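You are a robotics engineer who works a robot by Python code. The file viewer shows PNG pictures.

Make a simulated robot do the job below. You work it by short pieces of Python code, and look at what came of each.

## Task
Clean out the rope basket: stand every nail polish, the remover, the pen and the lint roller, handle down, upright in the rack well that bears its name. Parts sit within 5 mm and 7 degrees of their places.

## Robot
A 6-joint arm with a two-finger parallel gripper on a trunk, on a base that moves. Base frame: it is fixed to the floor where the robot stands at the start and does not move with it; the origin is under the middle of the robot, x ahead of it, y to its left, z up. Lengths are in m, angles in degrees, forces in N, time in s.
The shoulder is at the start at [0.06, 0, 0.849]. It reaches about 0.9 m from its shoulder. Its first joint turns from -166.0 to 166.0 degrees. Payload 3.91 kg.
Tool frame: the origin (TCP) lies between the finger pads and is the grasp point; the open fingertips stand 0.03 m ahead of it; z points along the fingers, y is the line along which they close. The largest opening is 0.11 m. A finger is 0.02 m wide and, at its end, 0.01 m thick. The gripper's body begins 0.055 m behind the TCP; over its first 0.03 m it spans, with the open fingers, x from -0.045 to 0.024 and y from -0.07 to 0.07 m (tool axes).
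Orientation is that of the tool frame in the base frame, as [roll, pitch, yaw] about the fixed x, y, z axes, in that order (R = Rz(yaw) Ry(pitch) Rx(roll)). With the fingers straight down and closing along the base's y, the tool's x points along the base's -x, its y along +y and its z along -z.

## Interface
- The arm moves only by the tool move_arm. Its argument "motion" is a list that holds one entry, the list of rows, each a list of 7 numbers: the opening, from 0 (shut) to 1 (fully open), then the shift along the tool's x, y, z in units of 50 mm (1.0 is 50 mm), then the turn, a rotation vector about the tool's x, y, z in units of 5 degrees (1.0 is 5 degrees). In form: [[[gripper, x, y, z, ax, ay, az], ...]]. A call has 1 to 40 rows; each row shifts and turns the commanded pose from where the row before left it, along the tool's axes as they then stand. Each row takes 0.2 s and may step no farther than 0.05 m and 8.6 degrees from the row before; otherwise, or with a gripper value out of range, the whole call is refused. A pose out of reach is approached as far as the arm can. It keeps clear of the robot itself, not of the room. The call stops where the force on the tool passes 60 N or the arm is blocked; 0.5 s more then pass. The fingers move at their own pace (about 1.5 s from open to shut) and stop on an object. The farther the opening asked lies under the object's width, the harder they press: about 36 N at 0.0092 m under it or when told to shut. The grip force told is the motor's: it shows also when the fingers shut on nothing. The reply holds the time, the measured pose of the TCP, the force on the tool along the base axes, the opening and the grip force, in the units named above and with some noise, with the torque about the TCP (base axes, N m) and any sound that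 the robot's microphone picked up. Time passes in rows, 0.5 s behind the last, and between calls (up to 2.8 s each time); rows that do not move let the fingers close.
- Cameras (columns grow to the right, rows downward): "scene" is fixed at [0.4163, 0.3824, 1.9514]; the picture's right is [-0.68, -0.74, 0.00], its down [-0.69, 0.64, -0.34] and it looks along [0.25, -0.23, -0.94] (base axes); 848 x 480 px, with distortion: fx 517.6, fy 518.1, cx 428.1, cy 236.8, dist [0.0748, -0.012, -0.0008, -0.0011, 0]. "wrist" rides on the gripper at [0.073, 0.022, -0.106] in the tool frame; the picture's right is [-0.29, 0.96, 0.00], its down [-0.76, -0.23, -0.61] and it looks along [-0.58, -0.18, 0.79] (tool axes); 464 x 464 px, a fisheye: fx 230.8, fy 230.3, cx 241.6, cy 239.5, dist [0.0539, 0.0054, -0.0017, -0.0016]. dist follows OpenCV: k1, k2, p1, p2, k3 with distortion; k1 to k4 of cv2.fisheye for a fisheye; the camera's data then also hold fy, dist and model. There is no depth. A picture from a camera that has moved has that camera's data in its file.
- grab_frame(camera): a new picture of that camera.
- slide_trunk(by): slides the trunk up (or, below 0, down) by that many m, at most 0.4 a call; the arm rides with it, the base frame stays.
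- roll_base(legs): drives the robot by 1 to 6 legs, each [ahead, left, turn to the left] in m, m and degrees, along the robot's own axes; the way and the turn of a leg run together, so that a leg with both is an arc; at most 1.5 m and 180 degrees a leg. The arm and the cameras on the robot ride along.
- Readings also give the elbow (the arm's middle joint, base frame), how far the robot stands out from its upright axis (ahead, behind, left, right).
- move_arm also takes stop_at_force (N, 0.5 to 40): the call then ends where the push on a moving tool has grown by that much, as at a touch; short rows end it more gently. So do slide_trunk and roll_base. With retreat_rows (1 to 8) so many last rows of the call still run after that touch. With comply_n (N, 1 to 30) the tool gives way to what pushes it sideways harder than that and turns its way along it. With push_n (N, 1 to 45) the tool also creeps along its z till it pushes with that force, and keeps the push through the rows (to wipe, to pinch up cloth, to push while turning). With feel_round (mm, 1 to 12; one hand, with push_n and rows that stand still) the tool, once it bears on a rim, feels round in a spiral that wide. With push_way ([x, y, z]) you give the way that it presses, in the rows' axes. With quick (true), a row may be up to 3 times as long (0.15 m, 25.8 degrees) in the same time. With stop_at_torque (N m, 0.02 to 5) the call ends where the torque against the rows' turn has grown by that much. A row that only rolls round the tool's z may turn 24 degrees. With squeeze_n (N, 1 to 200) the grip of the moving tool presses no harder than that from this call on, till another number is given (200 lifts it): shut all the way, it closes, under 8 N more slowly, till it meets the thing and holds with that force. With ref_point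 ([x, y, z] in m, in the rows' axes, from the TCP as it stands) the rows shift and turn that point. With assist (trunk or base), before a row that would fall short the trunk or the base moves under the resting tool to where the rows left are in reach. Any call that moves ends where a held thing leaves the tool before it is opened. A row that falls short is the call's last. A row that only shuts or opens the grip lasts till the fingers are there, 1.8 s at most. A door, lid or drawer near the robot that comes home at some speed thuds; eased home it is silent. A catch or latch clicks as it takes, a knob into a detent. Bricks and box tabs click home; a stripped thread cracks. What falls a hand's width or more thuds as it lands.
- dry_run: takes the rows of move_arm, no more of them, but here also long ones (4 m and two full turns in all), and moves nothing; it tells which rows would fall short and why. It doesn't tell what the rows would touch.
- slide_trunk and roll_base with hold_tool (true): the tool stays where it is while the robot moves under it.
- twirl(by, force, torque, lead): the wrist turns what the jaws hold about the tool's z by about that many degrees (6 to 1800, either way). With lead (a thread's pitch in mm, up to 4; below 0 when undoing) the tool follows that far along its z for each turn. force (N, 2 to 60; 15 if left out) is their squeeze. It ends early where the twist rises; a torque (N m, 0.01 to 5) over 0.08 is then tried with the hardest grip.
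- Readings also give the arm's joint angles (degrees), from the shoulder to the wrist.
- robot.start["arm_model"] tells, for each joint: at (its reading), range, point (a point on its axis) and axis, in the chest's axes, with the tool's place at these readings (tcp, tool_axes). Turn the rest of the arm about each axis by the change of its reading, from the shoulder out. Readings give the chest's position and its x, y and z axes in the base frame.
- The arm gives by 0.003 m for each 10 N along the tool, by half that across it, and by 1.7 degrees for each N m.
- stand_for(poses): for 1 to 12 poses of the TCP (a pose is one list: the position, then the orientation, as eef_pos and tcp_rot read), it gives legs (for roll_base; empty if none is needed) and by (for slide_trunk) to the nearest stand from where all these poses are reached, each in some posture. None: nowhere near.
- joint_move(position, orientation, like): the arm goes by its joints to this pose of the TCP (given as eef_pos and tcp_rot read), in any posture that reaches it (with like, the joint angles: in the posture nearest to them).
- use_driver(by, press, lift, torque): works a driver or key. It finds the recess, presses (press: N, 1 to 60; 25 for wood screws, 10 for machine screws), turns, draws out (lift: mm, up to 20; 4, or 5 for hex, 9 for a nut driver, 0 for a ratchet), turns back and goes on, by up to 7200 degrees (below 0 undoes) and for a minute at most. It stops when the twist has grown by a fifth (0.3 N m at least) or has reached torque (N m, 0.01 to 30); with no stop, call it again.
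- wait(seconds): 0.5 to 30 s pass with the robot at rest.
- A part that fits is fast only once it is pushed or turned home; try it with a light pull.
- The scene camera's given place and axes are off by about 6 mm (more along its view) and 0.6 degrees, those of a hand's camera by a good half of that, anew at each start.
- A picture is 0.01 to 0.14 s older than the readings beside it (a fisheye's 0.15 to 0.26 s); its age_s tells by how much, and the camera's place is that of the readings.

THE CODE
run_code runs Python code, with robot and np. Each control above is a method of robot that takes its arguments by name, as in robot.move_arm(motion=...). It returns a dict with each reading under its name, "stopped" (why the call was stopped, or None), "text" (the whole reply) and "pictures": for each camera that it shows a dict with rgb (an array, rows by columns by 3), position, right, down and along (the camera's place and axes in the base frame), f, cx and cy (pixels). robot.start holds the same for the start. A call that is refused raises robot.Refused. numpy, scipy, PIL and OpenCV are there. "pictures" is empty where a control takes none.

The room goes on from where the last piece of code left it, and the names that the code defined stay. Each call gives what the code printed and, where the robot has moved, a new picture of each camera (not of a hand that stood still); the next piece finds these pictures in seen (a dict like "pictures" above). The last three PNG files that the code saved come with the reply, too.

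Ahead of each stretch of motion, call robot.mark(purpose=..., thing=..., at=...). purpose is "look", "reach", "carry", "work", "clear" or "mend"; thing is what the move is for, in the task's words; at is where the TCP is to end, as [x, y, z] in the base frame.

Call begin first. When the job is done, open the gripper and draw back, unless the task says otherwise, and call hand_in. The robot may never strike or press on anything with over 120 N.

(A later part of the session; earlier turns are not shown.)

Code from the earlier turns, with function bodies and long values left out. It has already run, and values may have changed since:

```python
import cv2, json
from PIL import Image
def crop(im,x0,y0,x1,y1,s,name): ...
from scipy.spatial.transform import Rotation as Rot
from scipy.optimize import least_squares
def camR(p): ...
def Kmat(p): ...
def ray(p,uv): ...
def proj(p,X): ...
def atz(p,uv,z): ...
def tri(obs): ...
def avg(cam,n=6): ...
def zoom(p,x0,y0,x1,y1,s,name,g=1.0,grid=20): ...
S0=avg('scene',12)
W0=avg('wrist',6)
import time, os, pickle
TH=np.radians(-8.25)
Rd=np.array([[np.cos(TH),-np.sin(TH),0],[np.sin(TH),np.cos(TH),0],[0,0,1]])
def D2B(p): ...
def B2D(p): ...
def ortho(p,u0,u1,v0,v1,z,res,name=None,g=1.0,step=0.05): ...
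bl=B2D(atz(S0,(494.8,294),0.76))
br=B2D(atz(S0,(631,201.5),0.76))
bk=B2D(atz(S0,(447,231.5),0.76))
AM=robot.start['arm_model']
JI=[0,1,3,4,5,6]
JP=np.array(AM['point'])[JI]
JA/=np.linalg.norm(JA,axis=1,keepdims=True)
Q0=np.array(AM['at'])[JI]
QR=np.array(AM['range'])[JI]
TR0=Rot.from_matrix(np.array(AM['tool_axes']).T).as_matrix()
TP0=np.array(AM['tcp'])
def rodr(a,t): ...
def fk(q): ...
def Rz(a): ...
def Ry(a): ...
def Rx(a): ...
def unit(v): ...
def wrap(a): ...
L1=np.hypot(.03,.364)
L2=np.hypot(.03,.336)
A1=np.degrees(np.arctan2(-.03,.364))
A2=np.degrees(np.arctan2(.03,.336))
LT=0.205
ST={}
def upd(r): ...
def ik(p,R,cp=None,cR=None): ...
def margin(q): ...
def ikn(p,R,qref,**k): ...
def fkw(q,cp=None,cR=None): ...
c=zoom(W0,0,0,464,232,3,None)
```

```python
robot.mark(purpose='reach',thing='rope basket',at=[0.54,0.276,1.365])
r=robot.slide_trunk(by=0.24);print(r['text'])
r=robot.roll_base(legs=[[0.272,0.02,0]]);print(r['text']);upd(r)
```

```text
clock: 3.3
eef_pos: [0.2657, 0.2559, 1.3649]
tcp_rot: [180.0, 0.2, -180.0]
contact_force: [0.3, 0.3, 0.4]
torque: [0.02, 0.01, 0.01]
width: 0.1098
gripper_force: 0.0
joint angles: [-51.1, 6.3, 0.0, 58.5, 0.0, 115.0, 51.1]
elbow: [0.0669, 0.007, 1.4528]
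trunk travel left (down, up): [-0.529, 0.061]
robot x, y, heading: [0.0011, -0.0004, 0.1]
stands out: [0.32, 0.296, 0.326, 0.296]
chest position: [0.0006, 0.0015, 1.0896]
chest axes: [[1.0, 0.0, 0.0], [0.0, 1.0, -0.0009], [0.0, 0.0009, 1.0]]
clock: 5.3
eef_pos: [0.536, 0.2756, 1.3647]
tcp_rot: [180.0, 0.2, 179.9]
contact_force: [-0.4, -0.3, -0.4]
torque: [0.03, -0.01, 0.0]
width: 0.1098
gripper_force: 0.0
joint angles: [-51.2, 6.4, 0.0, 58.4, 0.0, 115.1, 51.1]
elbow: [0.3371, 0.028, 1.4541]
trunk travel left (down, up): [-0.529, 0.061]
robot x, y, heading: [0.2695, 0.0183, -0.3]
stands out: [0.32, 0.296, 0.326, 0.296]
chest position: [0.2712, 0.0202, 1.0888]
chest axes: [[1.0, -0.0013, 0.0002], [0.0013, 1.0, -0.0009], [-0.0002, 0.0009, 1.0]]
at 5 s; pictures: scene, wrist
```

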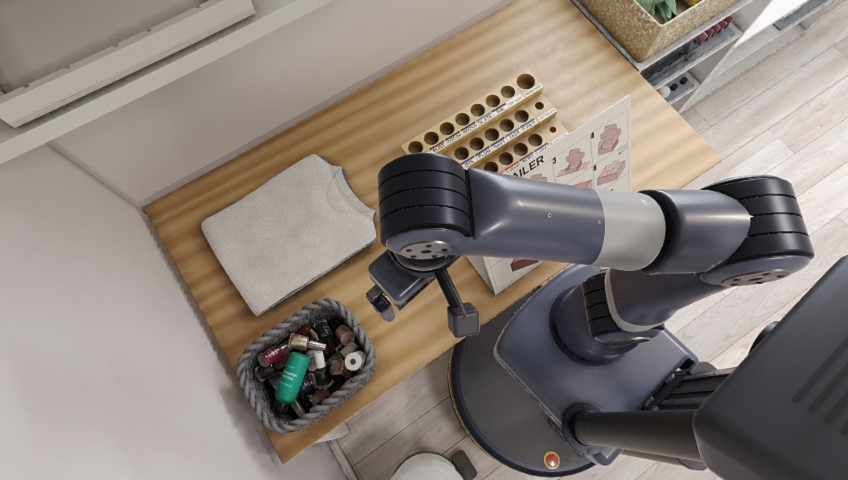

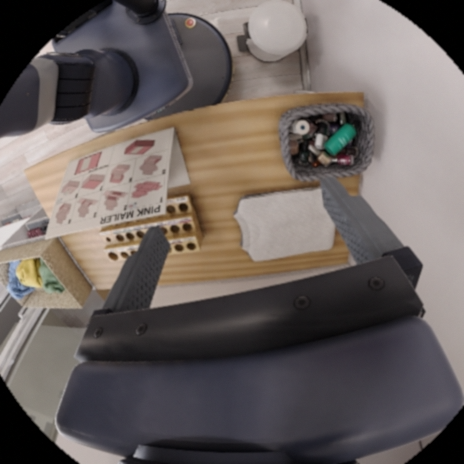

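```python
def snap(cam,n=5):
    rs=[robot.grab_frame(camera=cam) for _ in range(n)]
    ps=[r['pictures'][cam] for r in rs]
    p=dict(ps[-1]); p['rgb']=np.mean([q['rgb'].astype(np.float32) for q in ps],0)
    for k in('position','right','down','along'): p[k]=np.mean([q[k] for q in ps],0)
    p['sd']=np.std([q['position'] for q in ps],0); p['keys']=list(rs[-1].keys())
    if 'eef_pos' in rs[-1]:
        p['tp']=np.mean([r['eef_pos'] for r in rs],0)
        p['tR']=Rot.from_euler('xyz',[r['tcp_rot'] for r in rs],degrees=True).mean().as_matrix()
        p['w']=np.mean([r['width'] for r in rs]); p['tsd']=np.std([r['eef_pos'] for r in rs],0)
    return p
W1=snap('wrist',8);S1=snap('scene',4)
print({k:v for k,v in W1.items() if k!='rgb'})
zoom(S1,340,140,520,360,5,'a.png',0.7)
zoom(W1,260,85,390,195,9,'b.png',0.7,10)
zoom(W1,30,115,220,275,6,'c.png',1,10);
```

```text
{'position': array([0.4636, 0.2976, 1.4704]), 'right': array([ 0.2906,  0.9569, -0.0001]), 'down': array([ 0.7583, -0.2303,  0.6099]), 'along': array([ 0.5835, -0.1773, -0.7924]), 'f': 230.8, 'cx': 241.6, 'cy': 239.5, 'fy': 230.3, 'dist': array([ 0.0539,  0.0054, -0.0017, -0.0016]), 'model': 'fisheye', 'age_s': 0.196, 'sd': array([0., 0., 0.]), 'keys': ['stopped', 'text', 'taken', 'pictures']}
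at 5 s; pictures: a.png, b.png, c.png
```

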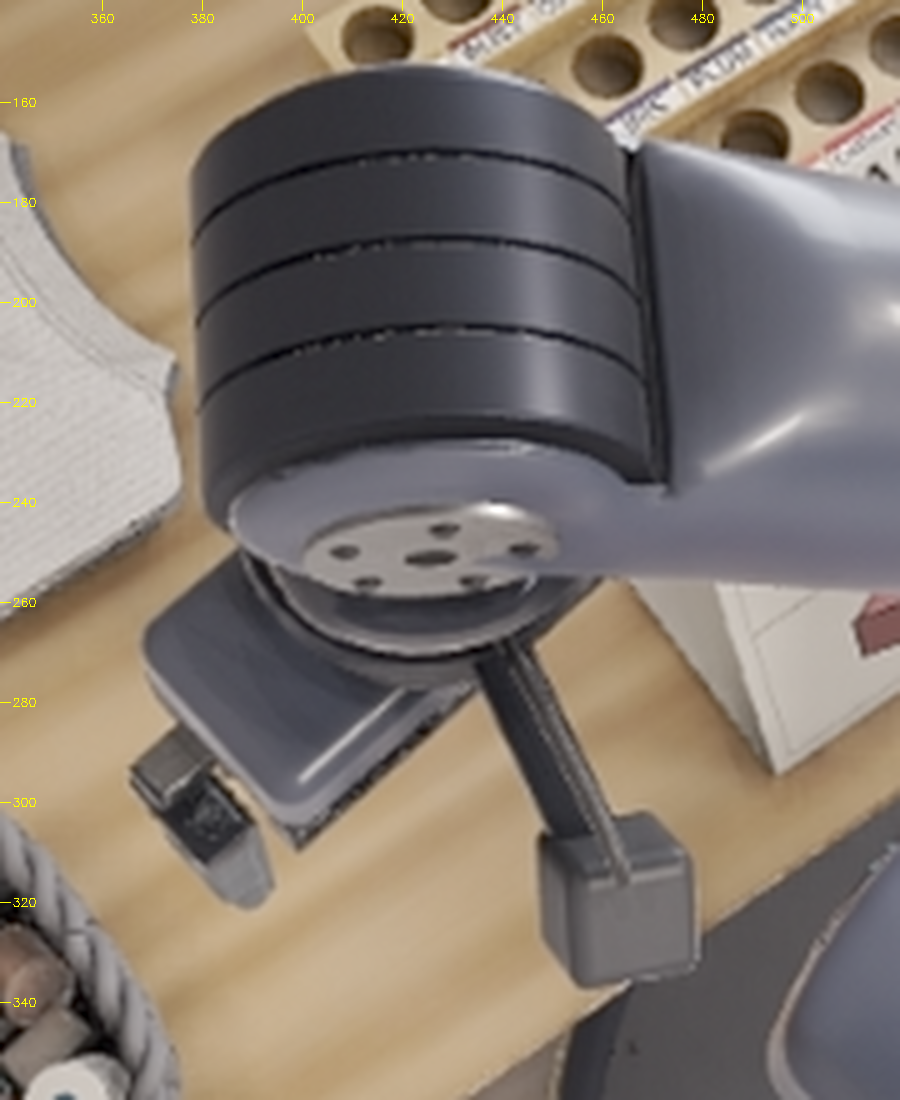

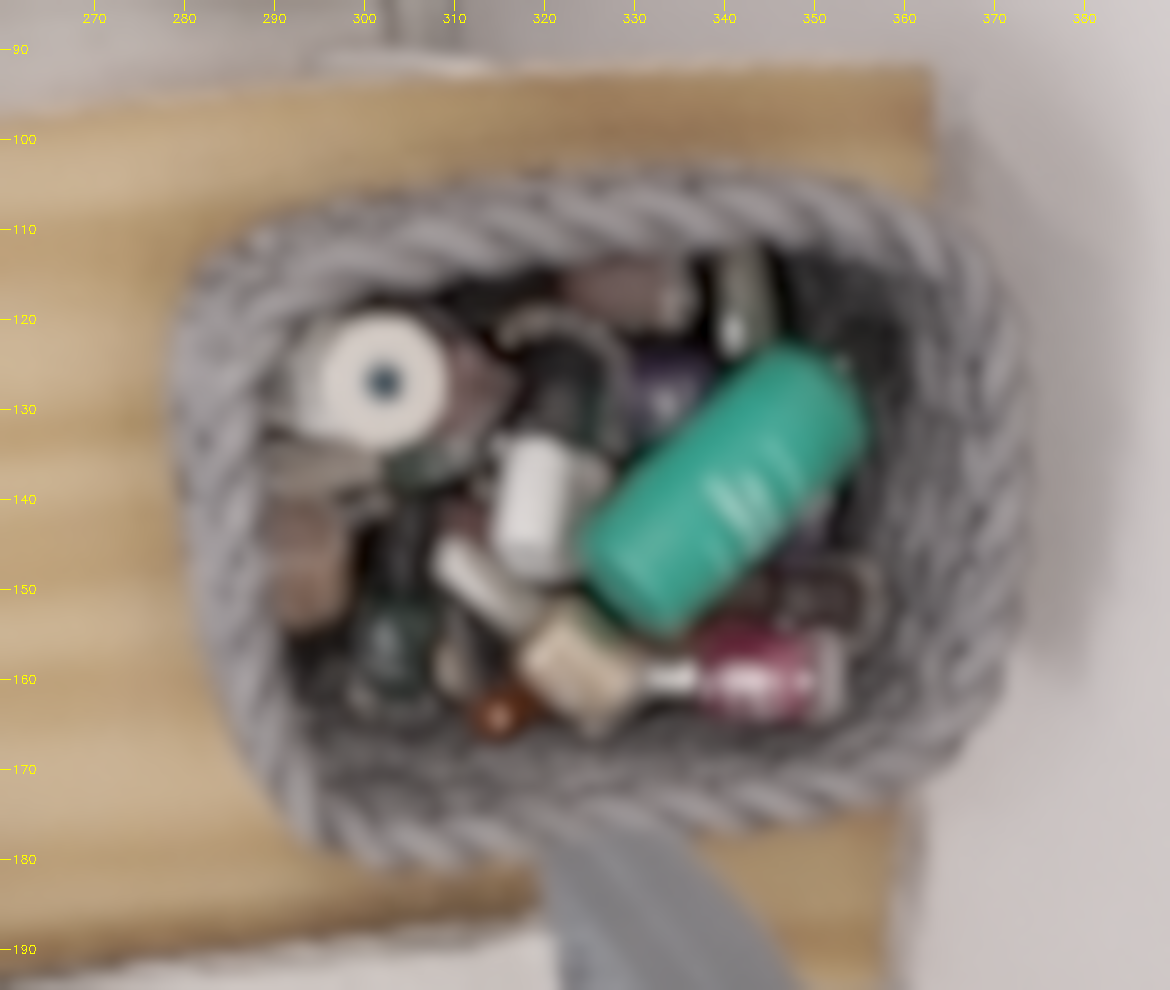

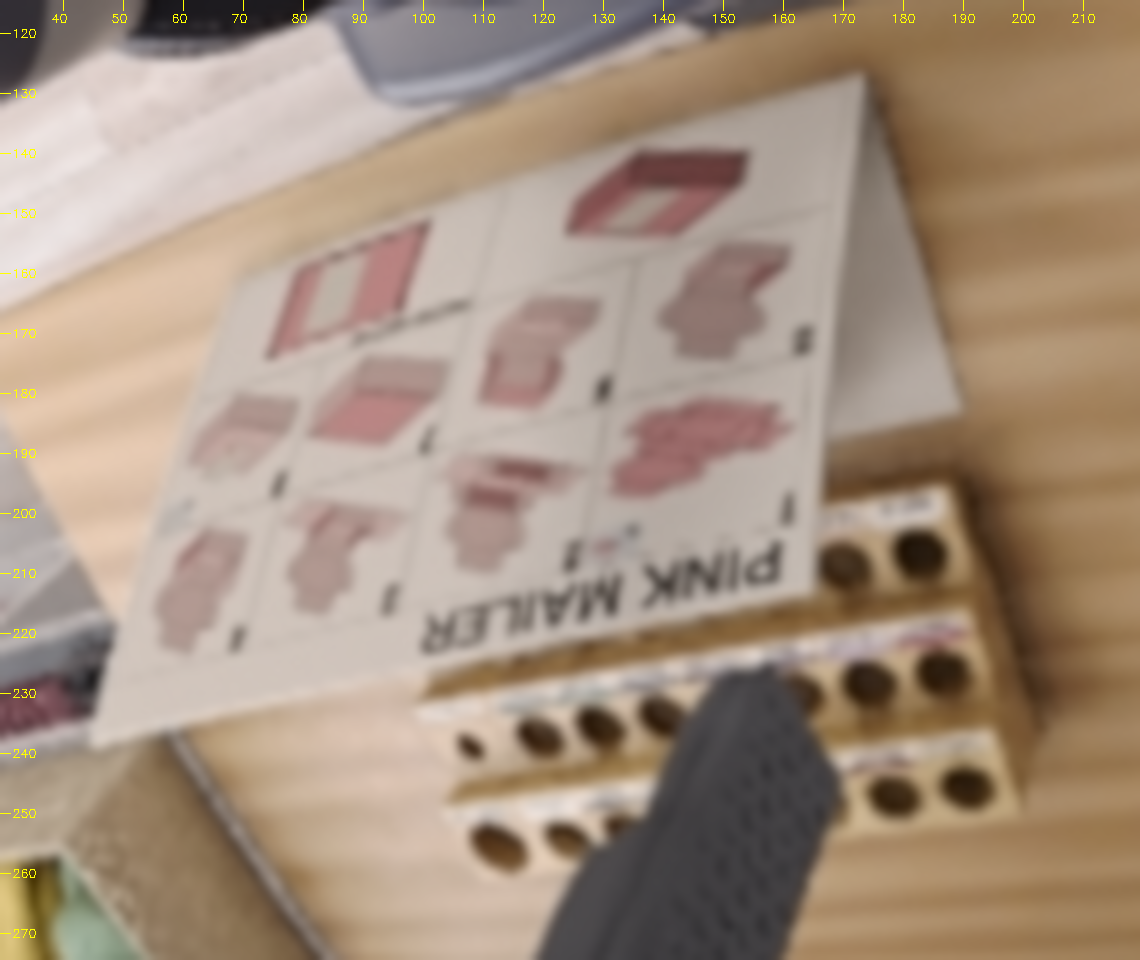

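```python
def zp(x0,y0,s): return lambda x,y:(x0+x/s-.5,y0+y/s-.5)
sa=zp(390,60,5); sb=zp(225,285,7); wb=zp(260,85,9); wc=zp(30,115,6)
P={'milk':(sa(276,684),wc(920,553)),'nude':(sa(353,636),wc(846,567)),'berry':(sa(203,563),wc(943,673)),'lilac':(sa(280,513),wc(869,685)),
'gold':(sa(128,438),wc(967,788)),'rust':(sa(207,391),wc(894,797)),'rem':(sa(679,106),wc(499,848)),'lint':(sa(746,229),wc(470,746)),'forest':(sa(658,280),wc(540,737)),'jade':(sa(584,326),wc(600,727)),
'cardTL':(sa(374,708),wc(815,594)),'cardTR':(sa(1200,172),wc(90,746)),'cardBL':(sa(526,1174),wc(864,72)),'cardBK':(sa(288,859),wc(964,412)),
'rollertop':(sb(896,537),wb(384,382)),'goldcap':(sb(706,432),wb(448,555)),'remtext':(sb(450,645),wb(742,498)),'deskFL':((283,462),wb(932,68)),'pen':(sb(578,297),wb(497,720))}
for k,(a,b) in P.items():
    X,e=tri([(S0,a),(W1,b)]);print(k,B2D(X),e)
def orthopair(ps,u0,u1,v0,v1,zs,res,name,g=0.7):
    Image.fromarray(np.vstack([np.hstack([ortho(p,u0,u1,v0,v1,z,res,None,g) for p in ps]) for z in zs])).save(name)
orthopair([S0,W1],0.48,0.75,0.43,0.76,[0.86,0.89],0.0005,'a.png')
```

```text
milk [0.7609 0.1105 0.7974] [array([ 1.4, -0.1]), array([1. , 0.3])]
nude [0.7569 0.0685 0.8077] [array([1.3, 0.1]), array([0.8, 0.4])]
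berry [0.822  0.1125 0.8294] [array([ 1.2, -0.2]), array([0.9, 0.2])]
lilac [0.8217 0.0676 0.8321] [array([ 1.3, -0.1]), array([0.8, 0.3])]
gold [0.8873 0.112  0.8534] [array([ 1.1, -0.3]), array([0.8, 0.1])]
rust [0.8852 0.0675 0.8568] [array([ 1.1, -0.1]), array([0.7, 0.2])]
rem [ 0.8783 -0.2079  0.8701] [array([0.7, 0.2]), array([0.4, 0.3])]
lint [ 0.8126 -0.2043  0.8489] [array([0.9, 0.3]), array([0.5, 0.4])]
forest [ 0.8162 -0.1534  0.8448] [array([0.8, 0.2]), array([0.4, 0.3])]
jade [ 0.8166 -0.1089  0.8433] [array([0.9, 0.2]), array([0.5, 0.3])]
cardTL [0.6473 0.1545 1.0385] [array([1. , 0.1]), array([0.8, 0.3])]
cardTR [ 0.6484 -0.252   1.0492] [array([-0.,  0.]), array([-0.,  0.])]
cardBL [0.484  0.1845 0.9032] [array([0.4, 0.8]), array([0.1, 0.7])]
cardBK [0.6876 0.1539 0.7818] [array([ 1.4, -0.1]), array([1. , 0.3])]
rollertop [0.5404 0.4989 0.8668] [array([0.3, 0.9]), array([-0. ,  0.7])]
goldcap [0.6158 0.5357 0.7896] [array([0.1, 0.5]), array([-0.1,  0.3])]
remtext [0.5959 0.6272 0.8213] [array([0.4, 1.3]), array([-0.1,  0.9])]
deskFL [0.465  0.731  0.7441] [array([1.3, 1.7]), array([0.3, 1.4])]
pen [0.6698 0.5464 0.8087] [array([0. , 0.7]), array([-0.2,  0.4])]
at 5 s; pictures: a.png
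```

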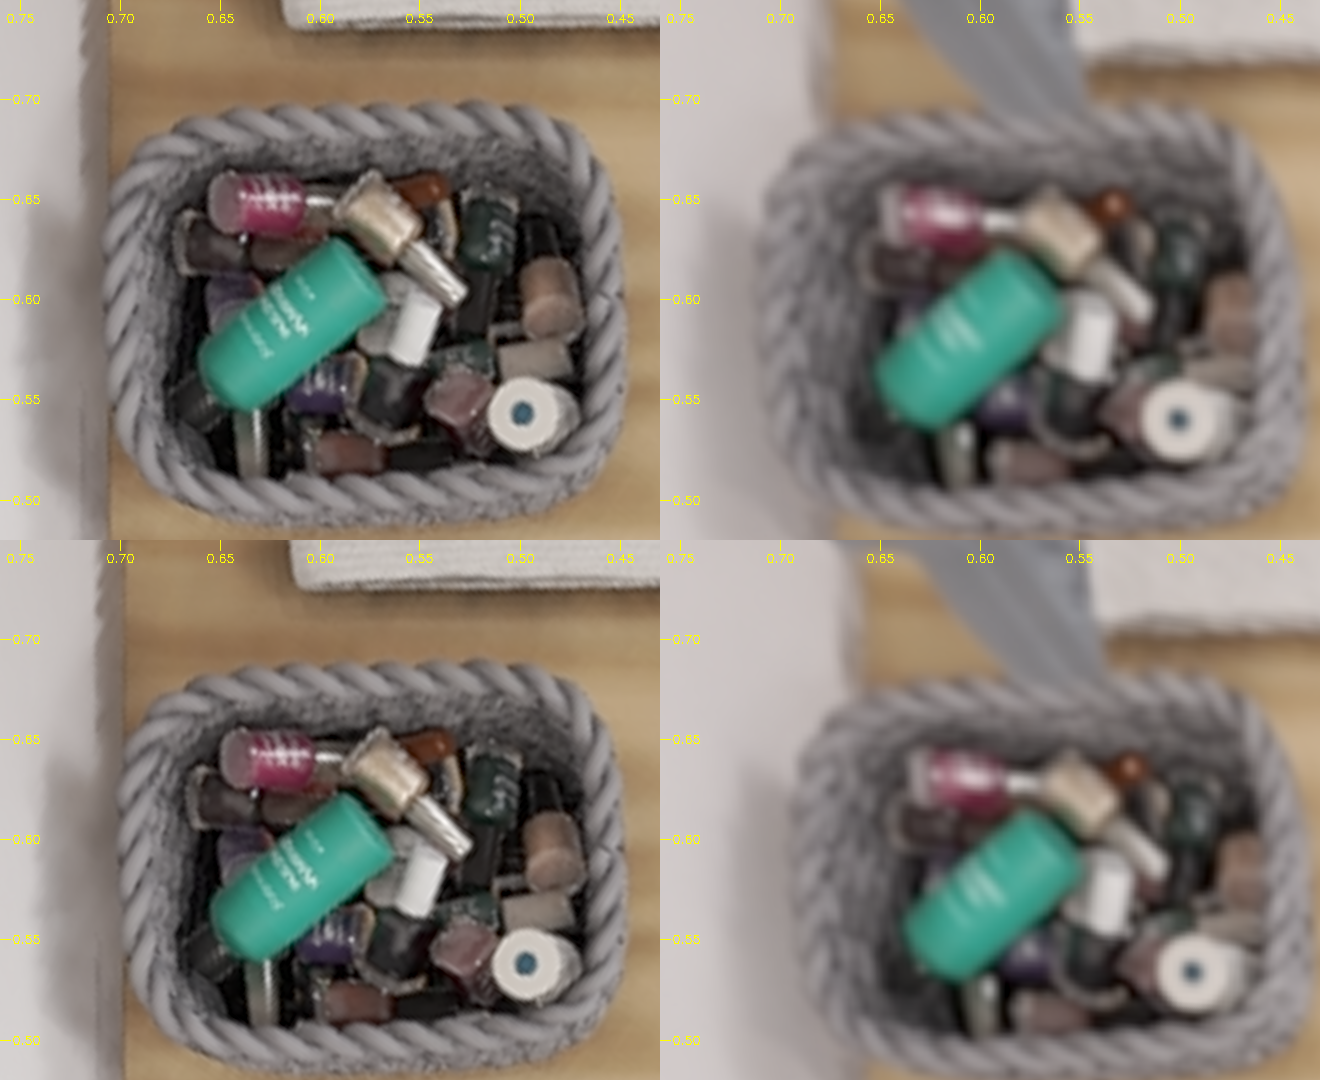

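```python
from scipy.ndimage import gaussian_filter1d
CMD={'p':ST['p'].copy(),'R':ST['R'].copy(),'g':1.0}
def Rdown(yaw=0):  # yaw in desk frame, 0: camera toward robot, closing along v
    return Rd@Rz(yaw)@np.diag([-1.,1,-1])
def ang(Ra,Rb): return np.degrees(Rot.from_matrix(Ra.T@Rb).magnitude())
def dense(wps,q0=None):
    """wps: list of dict(p,R,g,j,v,b,q) ; returns Q,G,T (time in rows), blend list"""
    q=ikn(CMD['p'],CMD['R'],ST['q']) if q0 is None else q0
    p,R=fkw(q)[:2]; g=CMD['g']; Q=[q];G=[g];T=[0.];C=[]
    for w in wps:
        p1=w.get('p',p);R1=w.get('R',R);g1=w.get('g',g);v=w.get('v',0.04);wv=w.get('wv',7.5)
        if w.get('j'):
            q1=w.get('q')
            if q1 is None:
                s=[x for x in ik(p1,R1) if margin(x)>-0.5]
                if not s: raise ValueError('no ik for j wp')
                q1=min(s,key=lambda x:np.abs(x-q).sum())
            else: p1,R1=fkw(q1)[:2]
            n=max(4,int(np.abs(q1-q).max()/1.0)); qs=[q+(q1-q)*k/n for k in range(1,n+1)]
        else:
            n=max(2,int(max(np.linalg.norm(p1-p)/0.003,ang(R,R1)/1.0)));rv=Rot.from_matrix(R.T@R1).as_rotvec();qs=[];qq=q
            for k in range(1,n+1):
                qq=ikn(p+(p1-p)*k/n,R@Rot.from_rotvec(rv*k/n).as_matrix(),qq)
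                if qq is None: raise ValueError('out of reach')
                qs.append(qq)
        pp,RR,qp=p,R,q
        for k,qq in enumerate(qs):
            a,b=fkw(qq)[:2]
            T.append(T[-1]+max(np.linalg.norm(a-pp)/v,ang(RR,b)/wv,np.abs(qq-qp).max()/10,abs(g1-g)/len(qs)/0.16,1e-4));Q.append(qq);G.append(g+(g1-g)*(k+1)/len(qs));pp,RR,qp=a,b,qq
        C.append((T[-1],w.get('b',1.0)));q=qs[-1];p,R,g=p1,R1,g1
    return np.array(Q),np.array(G),np.array(T),C
def plan(wps,q0=None,ease=True):
    Q,G,T,C=dense(wps,q0)
    f=lambda t:np.array([np.interp(t,T,Q[:,i]) for i in range(6)]).T
    tot=T[-1]; ramp=min(2.0,tot/2) if ease else 0
    n=max(1,int(np.ceil(tot+ramp-1e-6))); x=np.arange(1,n+1)*(tot+ramp)/n
    if ramp>0: t=np.where(x<ramp,x*x/(2*ramp),np.where(x>tot,tot-(tot+ramp-x)**2/(2*ramp),x-ramp/2))
    else: t=x
    t[-1]=tot; q=f(t); prev=0
    for i,(tc,b) in enumerate(C[:-1]):
        b=min(b*1.5,(tc-prev)*0.5,(C[i+1][0]-tc)*0.5); prev=tc
        if b<=0: continue
        m=(t>tc-b)&(t<tc+b); s=((t[m]-tc+b)/(2*b))[:,None]
        q[m]=(1-s)**2*f(tc-b)+2*s*(1-s)*f(tc)+s*s*f(tc+b)
    return q,np.interp(t,T,G)
def torows(q,g):
    p,R=CMD['p'],CMD['R'];rows=[];poses=[]
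    for qq,gg in zip(q,g):
        a,b=fkw(qq)[:2]
        rows.append([float(np.clip(gg,0,1))]+list(R.T@(a-p)/0.05)+list(np.degrees(Rot.from_matrix(R.T@b).as_rotvec())/5));p,R=a,b;poses.append((a,b))
    return [[float(x) for x in r] for r in rows],poses
def short(r):
    e=ST['p']-CMD['p']
    s='t%.0f D%s err%s %.1fdeg w%.4f gf%.0f F%s T%s q%s'%(r['clock'],B2D(ST['p']),np.round(e*1000,1),ang(ST['R'],CMD['R']),r['width'],r['gripper_force'],r['contact_force'],r['torque'],np.round(ST['q']).astype(int))
    if r['stopped']: s+=' STOP: '+str(r['stopped'])
    ex=[l for l in r['text'].split('\n') if l.split(':')[0] not in('clock','eef_pos','tcp_rot','contact_force','torque','width','gripper_force','joint angles','elbow','trunk travel left (down, up)','robot x, y, heading','stands out','chest position','chest axes')]
    print(s,*ex)
def send(rows,poses,**kw):
    for i in range(0,len(rows),40):
        r=robot.move_arm(motion=[rows[i:i+40]],**kw);upd(r)
        k=min(len(rows),i+40)-1
        CMD['g']=rows[k][0]
        if r['stopped']:
            CMD['p'],CMD['R']=ST['p'].copy(),ST['R'].copy();break
        CMD['p'],CMD['R']=poses[k]
    short(r);return r
CHECK=None
def go(wps,ease=True,force=False,**kw):
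    q,g=plan(wps,ease=ease)
    m=min(margin(x) for x in q)
    if m<-0.6: raise ValueError('joint limit %s'%q[np.argmin([margin(x) for x in q])])
    if CHECK and not force: CHECK(q,g)
    rows,poses=torows(q,g)
    return send(rows,poses,**kw)
VIEWS=[]
def look(n=4):
    p=snap('wrist',n);p['tp']=ST['p'].copy();p['tR']=ST['R'].copy();p['w']=ST['w'];p['cmd']=(CMD['p'].copy(),CMD['R'].copy());p['q']=ST['q'].copy();VIEWS.append(p);return p
W1['tp']=ST['p'].copy();W1['tR']=ST['R'].copy();W1['w']=ST['w'];VIEWS.append(W1)
tp=D2B([0.615,0.545,1.02])
robot.mark(purpose='reach',thing='lint roller',at=list(tp))
r=go([dict(p=tp,R=Rdown(0),j=1)])
W2=look(6);print(W2['position'],ST['p']+ST['R']@[.073,.022,-.106])
zoom(W2,110,60,380,300,4,'a.png',0.7);
```

```text
t8 D[0.6167 0.546  1.02  ] err[1.9 0.8 0. ] 0.4deg w0.1098 gf0 F[1.0, -0.1, -0.2] T[-0.04, 0.01, 0.03] q[-50  48  60   0  72  58] joints allow a turn about the tool's z of: [110.0, -230.0]
[0.6178 0.4833 1.1259] [0.6198 0.4837 1.1263]
at 9 s; pictures: scene, wrist, a.png
```

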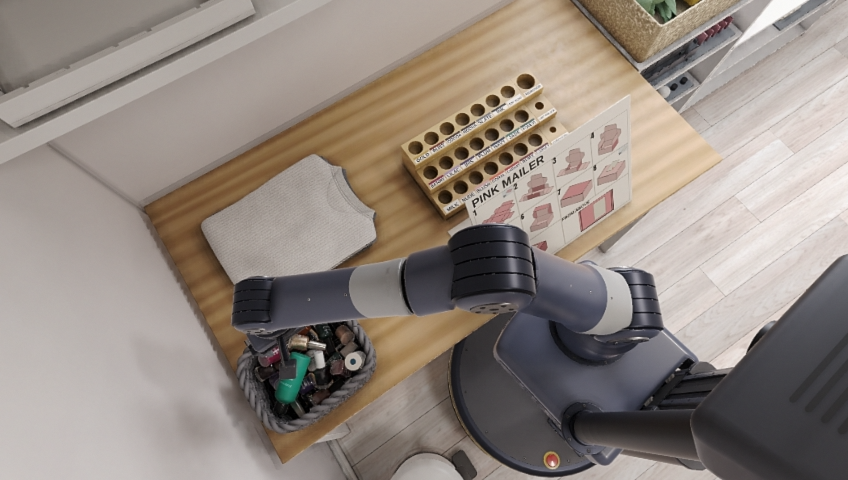

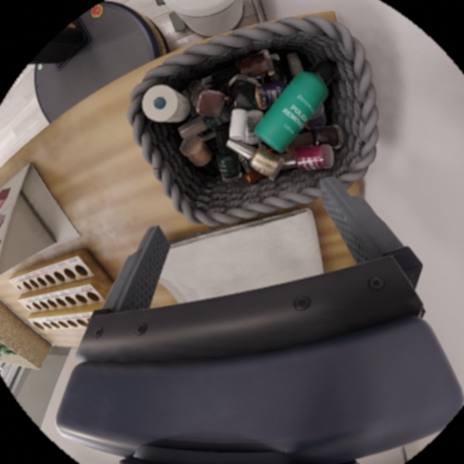

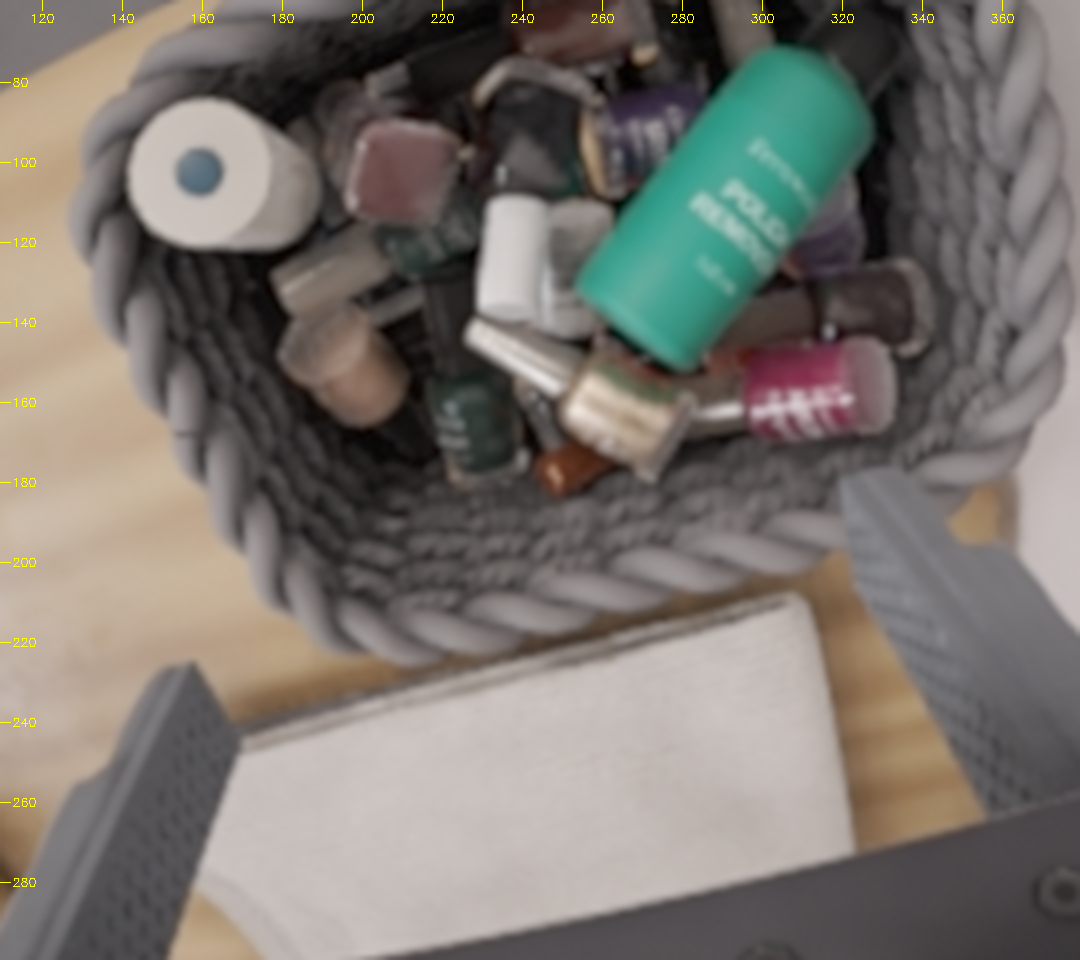

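```python
zoom(W2,120,5,385,230,5,'a.png',0.6)
zoom(W2,0,155,125,345,7,'b.png',1,10)
print(robot.grab_frame(camera='wrist')['text'])
```

```text
taken
at 9 s; pictures: a.png, b.png
```

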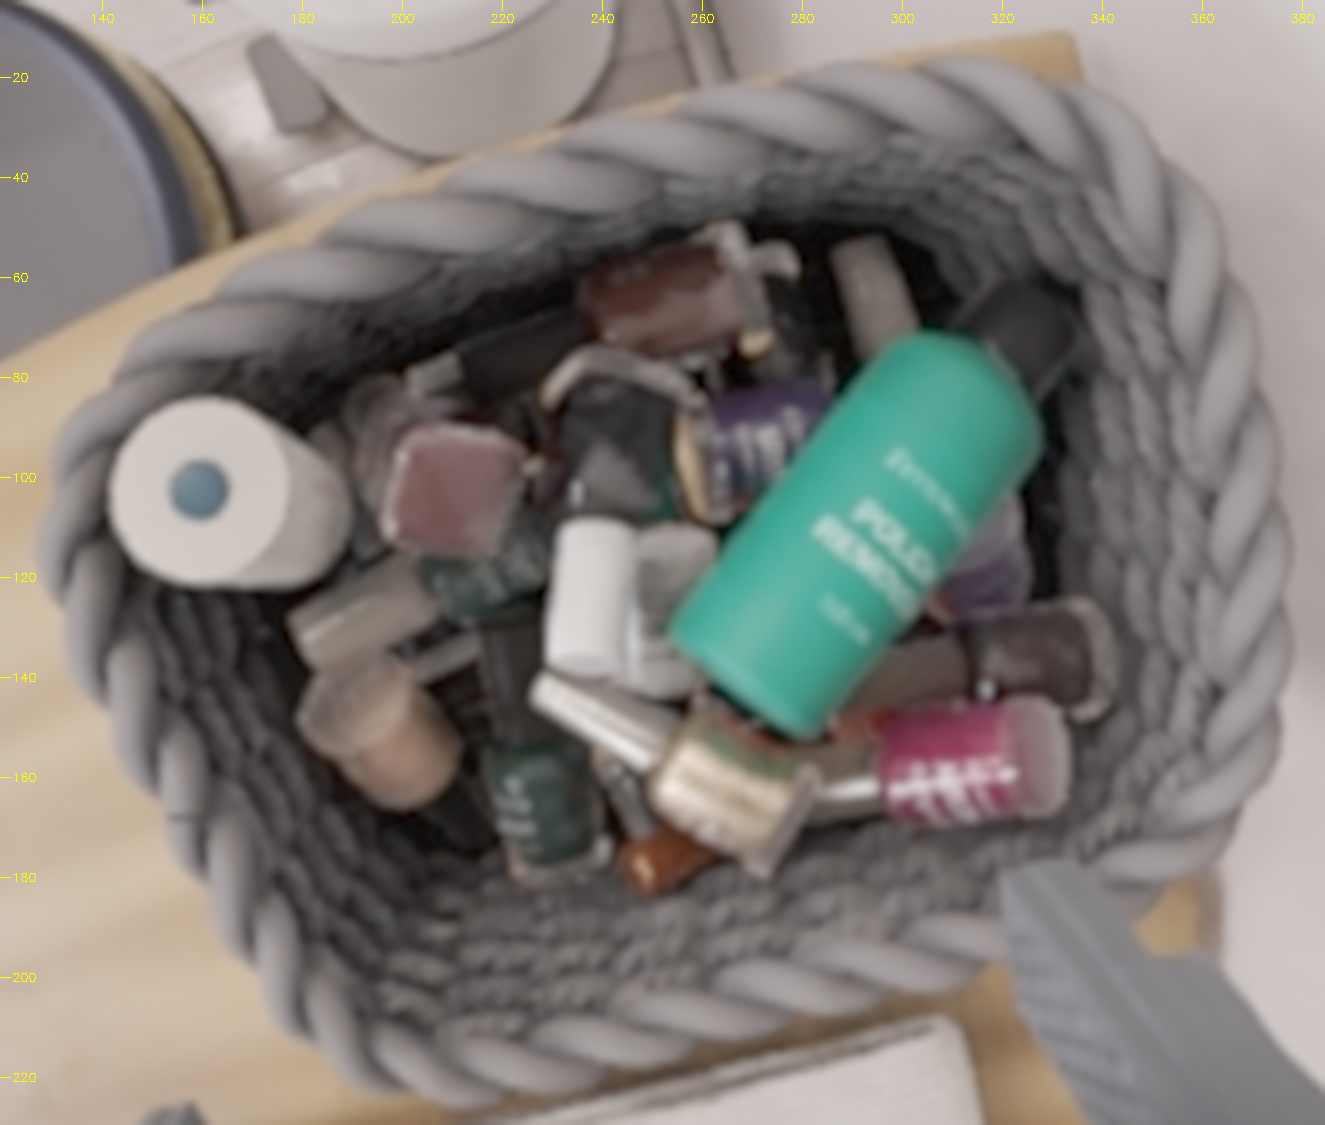

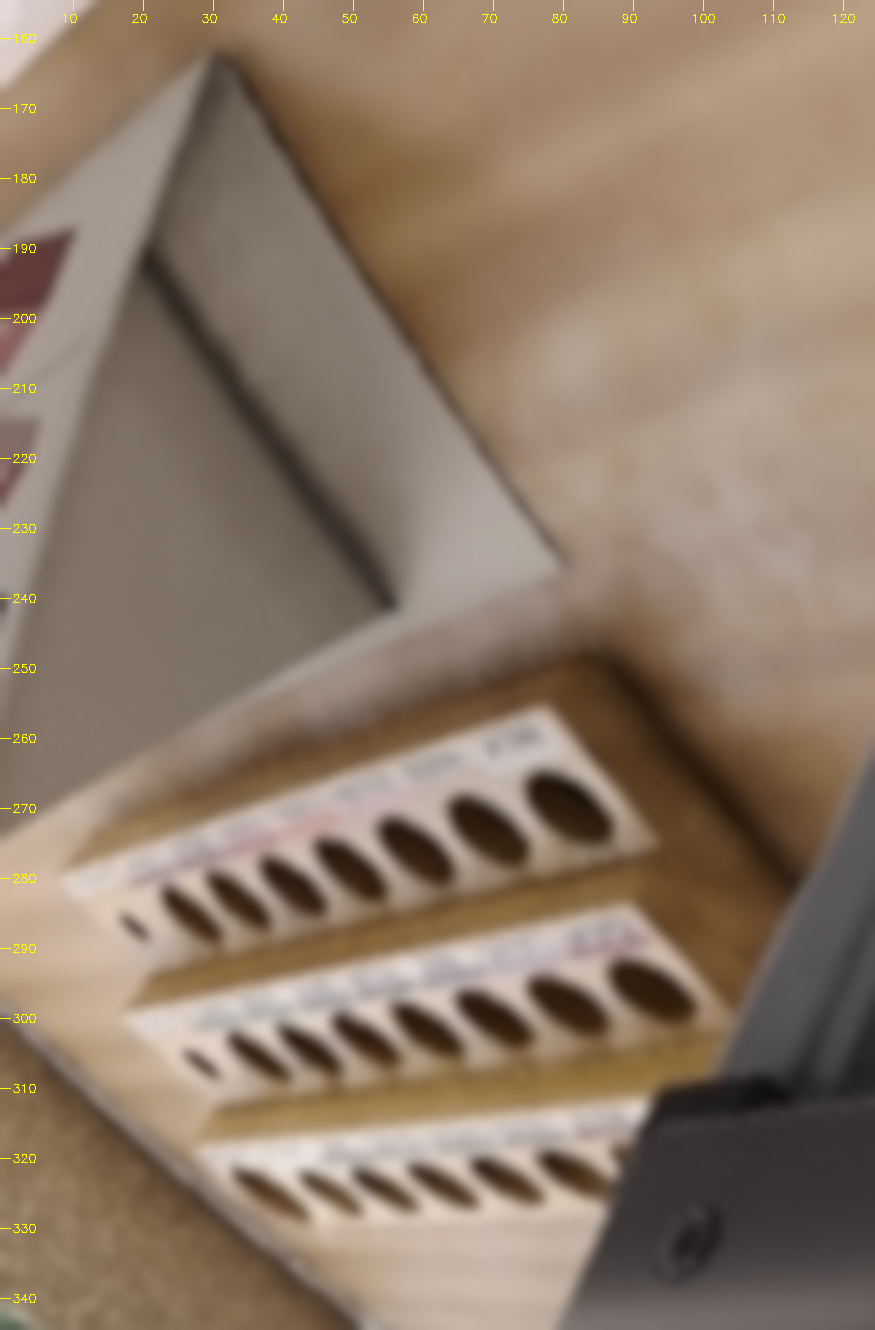

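```python
from scipy.ndimage import map_coordinates
CAL={'s':np.zeros(6),'w':np.zeros(6)}
def cal(p,c=None,dv=None):
    """calibrated copy of a view; offsets are in the camera's own axes"""
    if c is None: c=CAL['w' if p['model']=='fisheye' else 's']
    if dv is not None: c=c+dv
    R=Rot.from_matrix(camR(p).T).as_matrix(); R2=R@Rot.from_rotvec(c[3:]).as_matrix()
    q=dict(p);q['position']=np.array(p['position'])+R@c[:3];q['right'],q['down'],q['along']=R2.T;return q
RK=np.array([0.762,0.109,0.797,0.0,0.045,0.064,0.028,0.054])  # u,v,z of first well, yaw, pitch, row step, rise, last gap
def well(i,j,k=None):
    k=RK if k is None else k
    loc=np.array([i*k[5],-(min(j,6)*k[4]+(k[7] if j==7 else 0)),i*k[6]])
    return D2B(k[:3]+Rz(k[3])@loc)
WR=lambda i,j:0.018 if j<7 else (0.008,0.011,0.023)[i]
def fitcirc(p,X,rad,uv0,span=2.0):
    g=p['rgb'].mean(2); a=np.linspace(0,2*np.pi,48,endpoint=False)
    e=proj(p,X+rad*np.c_[np.cos(a),np.sin(a),0*a])-proj(p,X)
    t=np.roll(e,-1,0)-np.roll(e,1,0);n=np.c_[t[:,1],-t[:,0]];n/=np.linalg.norm(n,axis=1,keepdims=True);n*=np.sign((n*e).sum(1))[:,None]
    c=np.array(uv0,float);s=np.arange(-span,span+.01,.1);k=0
    for it in range(3):
        pts=c+e[:,None]*(1+k)+n[:,None]*s[None,:,None]
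        pr=map_coordinates(g,[pts[...,1],pts[...,0]],order=3,mode='nearest');d=np.gradient(pr,axis=1)
        w=np.clip(d-0.5*d.max(1,keepdims=True),0,None)+1e-9;off=(w*s).sum(1)/w.sum(1)
        A=np.c_[n,(n*e).sum(1)];sol=least_squares(lambda x:A@x-off,np.zeros(3),loss='soft_l1',f_scale=.2).x
        c+=sol[:2];k+=sol[2]
    return c,rad*(1+k)
OBS=[]  # (view, key, uv, sigma)
sw=[[(276,684),(353,636),(429,588),(505,541),(579,493),(653,447),(726,400),(815,348)],[(203,563),(280,513),(358,466),(433,419),(509,372),(584,326),(658,280),(746,229)],[(128,438),(207,391),(284,342),(362,296),(438,250),(514,204),(589,159),(679,106)]]
for i in range(3):
    rr=[]
    for j in range(8):
        c,rad=fitcirc(S0,well(i,j),WR(i,j),sa(*sw[i][j]));OBS.append((S0,(i,j),c,.15));rr.append(rad)
    print(np.array(rr)*2000)
for k,uv in {(0,0):(920,553),(1,0):(943,673),(1,1):(869,685),(2,0):(967,788),(2,1):(894,797),(2,7):(499,848),(1,7):(470,746),(1,6):(540,737),(1,5):(600,727)}.items():
    c,rad=fitcirc(W1,well(*k),WR(*k),wc(*uv));OBS.append((W1,k,c,.2))
w2b=zp(0,155,7);w2a=zp(120,5,5)
for k,uv in {(0,0):(571,807),(0,1):(490,831),(0,2):(416,851),(0,3):(352,871),(0,4):(293,887),(0,5):(240,902),(0,6):(192,916),(0,7):(135,927),(1,0):(653,992),(1,1):(570,1007),(1,2):(496,1020),(1,3):(430,1031),(1,4):(367,1042),(1,5):(311,1051),(1,6):(260,1059),(1,7):(203,1064),(2,7):(272,1196),(2,6):(332,1194),(2,5):(386,1191),(2,4):(445,1187),(2,3):(509,1181)}.items():
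    OBS.append((W2,k,np.array(w2b(*uv)),.3))
for k in('cardTL','cardTR','cardBK','rollertop','deskFL'):
    OBS+= [(S0,k,np.array(P[k][0]),.4),(W1,k,np.array(P[k][1]),.4)]
OBS+=[(S0,'cardBL',np.array([494.8,294]),.5),(W1,'cardBL',np.array(wc(864,72)),.5),(W0,'cardBL',np.array([202.5,243.7]),.5),(W2,'cardBL',np.array(w2b(216,48)),.5),(W2,'cardBK',np.array(w2b(566,570)),.5),(W0,'cardBK',np.array([219,291]),.5),
 (W2,'rollertop',np.array(w2a(199,490)),.3),(W2,'deskFL',np.array(w2a(1072,30)),.8),(W0,'deskFL',np.array([413,202]),.8),(S0,'deskFR',np.array([721,158.]),.6),(W0,'deskFR',np.array([28,256.]),.6)]
def BA(verbose=True):
    global RK
    keys=sorted({o[1] for o in OBS if isinstance(o[1],str)}); views=[]
    for o in OBS:
        if not any(o[0] is v for v in views): views.append(o[0])
    vi=[[k for k,v in enumerate(views) if v is o[0]][0] for o in OBS]
    X0=[tri([(cal(o[0]),o[2]) for o in OBS if o[1]==k])[0] for k in keys]
    x0=np.r_[CAL['s'],CAL['w'],RK,np.ravel(X0),np.zeros(6*len(views))]
    uv=np.array([o[2] for o in OBS]);sg=np.array([o[3] for o in OBS])[:,None];vi=np.array(vi)
    def res(x):
        X=x[20:20+3*len(keys)].reshape(-1,3);dv=x[20+3*len(keys):].reshape(-1,6)
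        PX=np.array([X[keys.index(o[1])] if isinstance(o[1],str) else well(*o[1],x[12:20]) for o in OBS]);e=np.zeros_like(uv)
        pr=[]
        for k,v in enumerate(views):
            fe=v['model']=='fisheye'
            e[vi==k]=proj(cal(v,x[6:12] if fe else x[:6],dv[k]),PX[vi==k])-uv[vi==k]
            pr.append(dv[k]/(np.r_[[.0006]*3,[np.radians(.12)]*3] if fe else 1e-6))
        return np.r_[(e/sg).ravel(),x[:6]/np.r_[.005,.005,.009,[np.radians(.5)]*3],x[6:12]/np.r_[.0025,.0025,.004,[np.radians(.3)]*3],np.ravel(pr)]
    s=least_squares(res,x0,x_scale=1e-3,loss='soft_l1',f_scale=2)
    x=s.x;CAL['s']=x[:6];CAL['w']=x[6:12];RK=x[12:20];sd=np.sqrt(np.diag(np.linalg.inv(s.jac.T@s.jac)))
    print('scene',x[:3]*1e3,np.degrees(x[3:6]),'\nwrist',x[6:9]*1e3,np.degrees(x[9:12]),'sd',sd[6:9]*1e3,np.degrees(sd[9:12]),'\nRK',RK,'sd',sd[12:20])
    e=res(x)[:2*len(OBS)].reshape(-1,2)*sg
    if verbose:
        for k in range(len(views)): print(k,(vi==k).sum(),'rms %.2f'%np.sqrt((e[vi==k]**2).mean()),np.round(x[20+3*len(keys):].reshape(-1,6)[k]*[1e3,1e3,1e3,57,57,57],2))
        for k,X in zip(keys,x[20:20+3*len(keys)].reshape(-1,3)): print(k,B2D(X))
    return e
e=BA()
```

```text
[36.0794 36.     36.0377 35.6379 35.8246 35.8395 35.8034 16.3762]
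[35.9597 35.7581 35.7866 35.8721 35.7341 35.8947 35.8421 21.7947]
[35.9194 35.8932 35.7267 35.5977 35.5704 35.4333 35.6544 45.0907]
scene [ 1.5395 -2.3325 -3.5447] [-0.2582  0.0448 -0.2243] 
wrist [ 0.7126 -0.4058  0.5916] [0.0589 0.1973 0.412 ] sd [2.3359 2.3715 3.6094] [0.1788 0.1488 0.2005] 
RK [0.7579 0.1138 0.7978 0.1231 0.0461 0.0642 0.026  0.0557] sd [0.0037 0.0029 0.0041 0.2356 0.0002 0.0003 0.0003 0.0004]
0 31 rms 0.14 [ 0. -0. -0. -0.  0. -0.]
1 15 rms 0.14 [ 0.2  -0.13 -0.02  0.02  0.06  0.03]
2 25 rms 0.18 [-0.02  0.08  0.01 -0.02  0.03 -0.06]
3 4 rms 0.62 [-0.13  0.02  0.02  0.01 -0.06  0.09]
cardBK [0.6895 0.1531 0.7675]
cardBL [0.4978 0.1508 0.7684]
cardTL [0.6494 0.1522 1.0277]
cardTR [ 0.6538 -0.2694  1.0287]
deskFL [0.4606 0.7282 0.7619]
deskFR [ 0.4669 -0.547   0.7454]
rollertop [0.5309 0.4954 0.908 ]
at 9 s; pictures: none, as the robot has not moved
```

```python
def frame(a):
    a=unit(a);x=unit(np.cross(a,[0.3,0.5,0.81]) if abs(a@[0.3,0.5,0.81])<.95 else np.cross(a,[1,0,0]));return x,np.cross(a,x)
def lathe(b,a,prof,view=None):
    """polylines of a solid of revolution: b base point, a axis, prof [(h,r)]"""
    x,y=frame(a);t=np.linspace(0,2*np.pi,33);L=[b+a*h+r*(np.outer(np.cos(t),x)+np.outer(np.sin(t),y)) for h,r in prof]
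    if view is not None:
        d=np.array(view['position'])-b;d-=a*(d@a);D=np.linalg.norm(d);d/=D;n=np.cross(a,d)
        for s in(1,-1): L.append(np.array([b+a*h+r*(s*n*np.sqrt(max(0,1-(r/D)**2))+d*min(1,r/D)) for h,r in prof]))
    return L
def over(p,box,s,lines,name=None,g=0.6,col=(0,255,255),grid=20):
    c=zoom(p,*box,s,None,g,grid);pc=cal(p)
    for L in lines:
        cc=col
        if isinstance(L,tuple): L,cc=L
        u=(proj(pc,L)-box[:2]+.5)*s
        if np.abs(u).max()<1e5: cv2.polylines(c,[np.round(u*16).astype(np.int32)],False,cc,1,cv2.LINE_AA,4)
    if name: Image.fromarray(c).save(name)
    return c
def T(*obs):
    X,e=tri([(cal(p),np.array(uv)) for p,uv in obs]);print('  tri',B2D(X),e);return X
def side(*ims,name='a.png'):
    h=max(i.shape[0] for i in ims);Image.fromarray(np.hstack([np.pad(i,((0,h-i.shape[0]),(0,4),(0,0))) for i in ims])).save(name)
top=T((S0,sb(896,537)),(W1,wb(384,382)),(W2,w2a(199,490)))
bot=T((S0,sb(936,516)),(W2,w2a(281,519)))
print(B2D(unit(top-bot)),np.linalg.norm(top-bot))
T((S0,sb(706,432)),(W1,wb(448,555)),(W2,w2a(541,692)))
T((S0,sb(578,297)),(W1,wb(497,720)),(W2,w2a(645,868)))
T((S0,sb(450,645)),(W2,w2a(880,560)))
def rrect(c,a,b,r,z,yaw=0,n=8):
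    pts=[]
    for k,(sx,sy) in enumerate([(1,1),(-1,1),(-1,-1),(1,-1)]):
        t=np.radians(90*k+np.linspace(0,90,n));pts+=list(np.c_[sx*(a-r)+r*np.cos(t),sy*(b-r)+r*np.sin(t),0*t])
    pts.append(pts[0]);return D2B(np.array(pts)@Rz(yaw).T+[c[0],c[1],z])
orthopair([cal(S0),cal(W2)],0.46,0.73,0.42,0.75,[0.85,0.865],0.0005,'b.png')
a=unit(top-bot)
side(over(S0,(330,335,380,385),8,lathe(top,-a,[(0,.0185),(.06,.0185)],cal(S0))),over(W2,(130,70,210,140),6,lathe(top,-a,[(0,.0185),(.06,.0185)],cal(W2))),over(W1,(280,110,320,150),10,lathe(top,-a,[(0,.0185),(.06,.0185)],cal(W1))))
```

```text
tri [0.5309 0.4952 0.9065] [array([ 0.4, -0.4]), array([ 0.3, -0.1]), array([0.3, 0. ])]
  tri [0.5413 0.4872 0.8339] [array([-0., -0.]), array([ 0., -0.])]
[-0.1408  0.1084  0.9841] 0.07381940290924799
  tri [0.6049 0.5321 0.8249] [array([-0.1, -0.6]), array([ 0.1, -0.2]), array([-0. , -0.5])]
  tri [0.6592 0.5443 0.8329] [array([-0.2,  0.2]), array([-0.2, -0.3]), array([0.1, 0.9])]
  tri [0.6131 0.6431 0.7241] [array([ 0.2, -0. ]), array([0.2, 0.1])]
at 9 s; pictures: b.png, a.png
```

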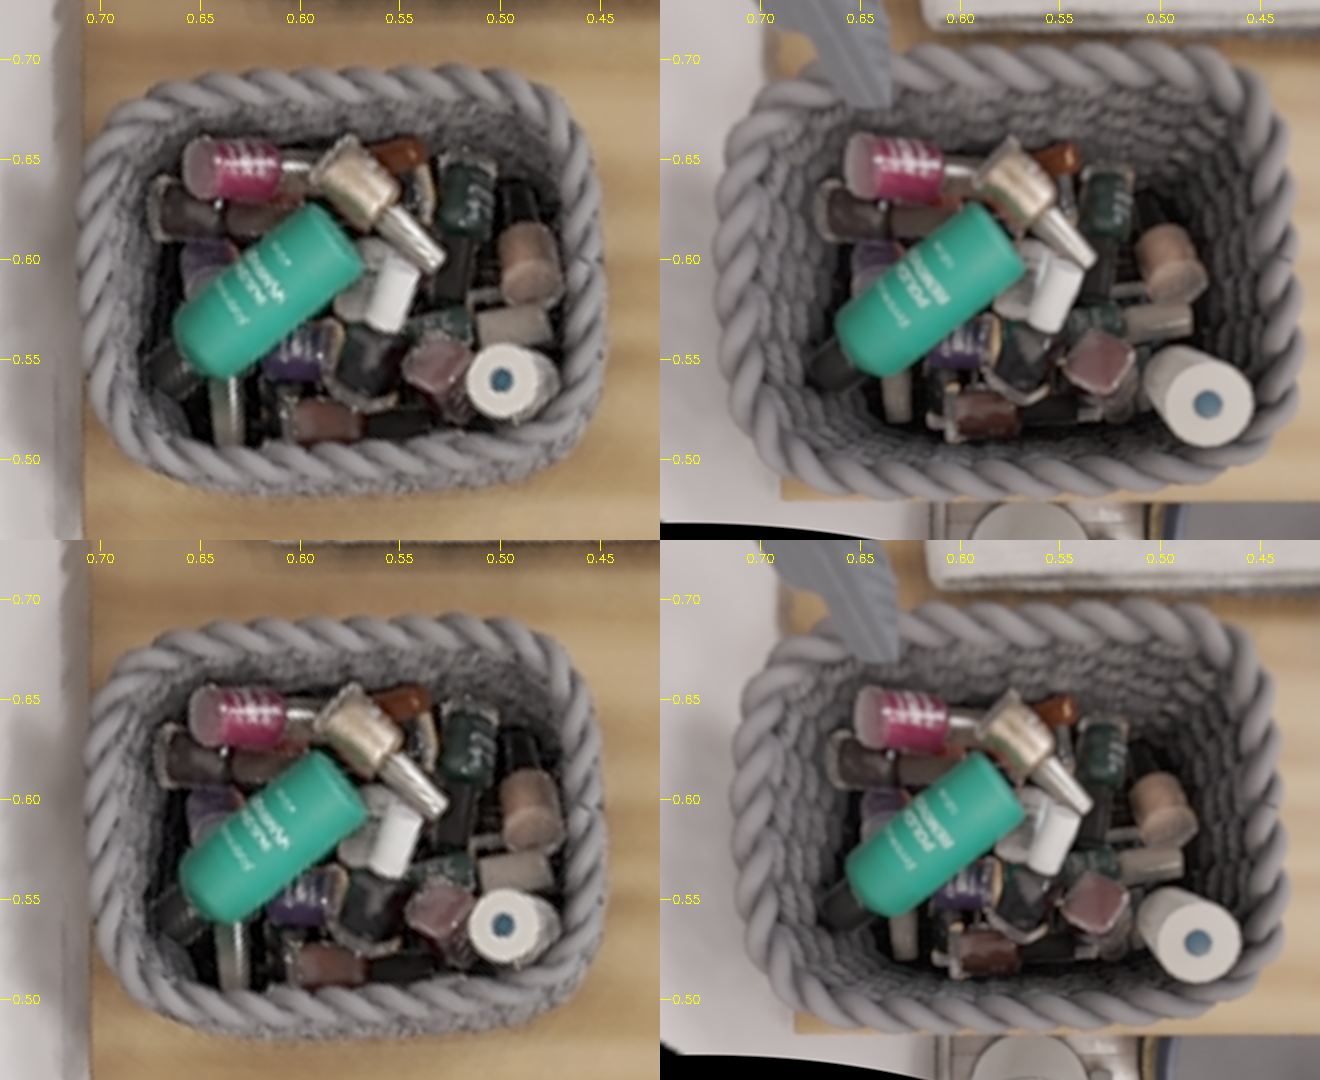

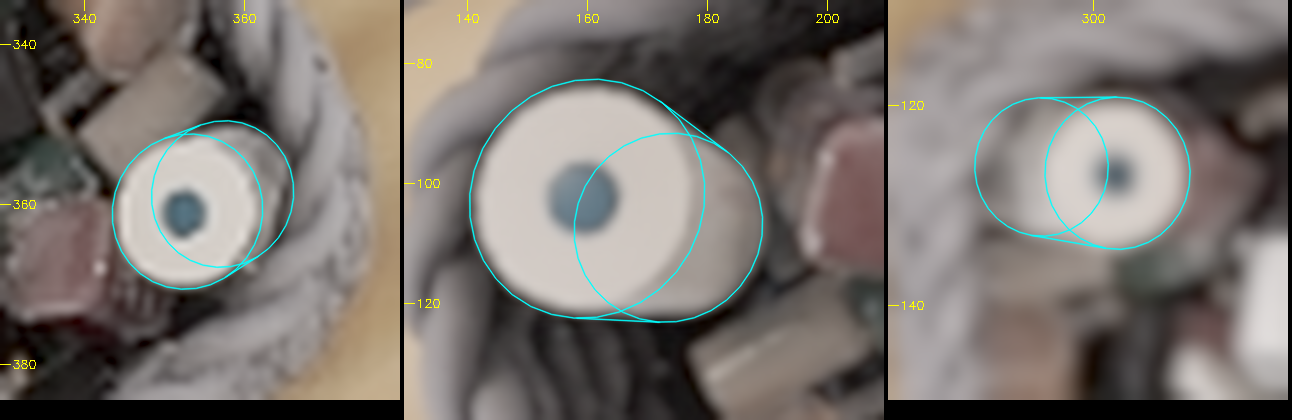

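```python
def orth2(p,z,lines=(),box=(0.47,0.72,0.43,0.73),res=0.00045,g=0.6):
    c=ortho(cal(p),*box,z,res,None,g,0.02);o=np.array(cal(p)['position'])
    for L in lines:
        cc=(0,255,255)
        if isinstance(L,tuple): L,cc=L
        X=B2D(o+(L-o)*((z-o[2])/(L[:,2]-o[2]))[:,None]);u=np.c_[(box[3]-X[:,1])/res,(box[1]-X[:,0])/res]
        cv2.polylines(c,[np.round(u*16).astype(np.int32)],False,cc,1,cv2.LINE_AA,4)
    return c
Ls=[rrect((0.589,0.574),0.082,0.106,0.04,0.887),rrect((0.589,0.574),0.104,0.128,0.06,0.887),(rrect((0.589,0.574),0.07,0.094,0.03,0.77),(255,0,0))]
side(orth2(S0,0.887,Ls),orth2(W2,0.887,Ls))
```

```text
at 9 s; pictures: a.png
```

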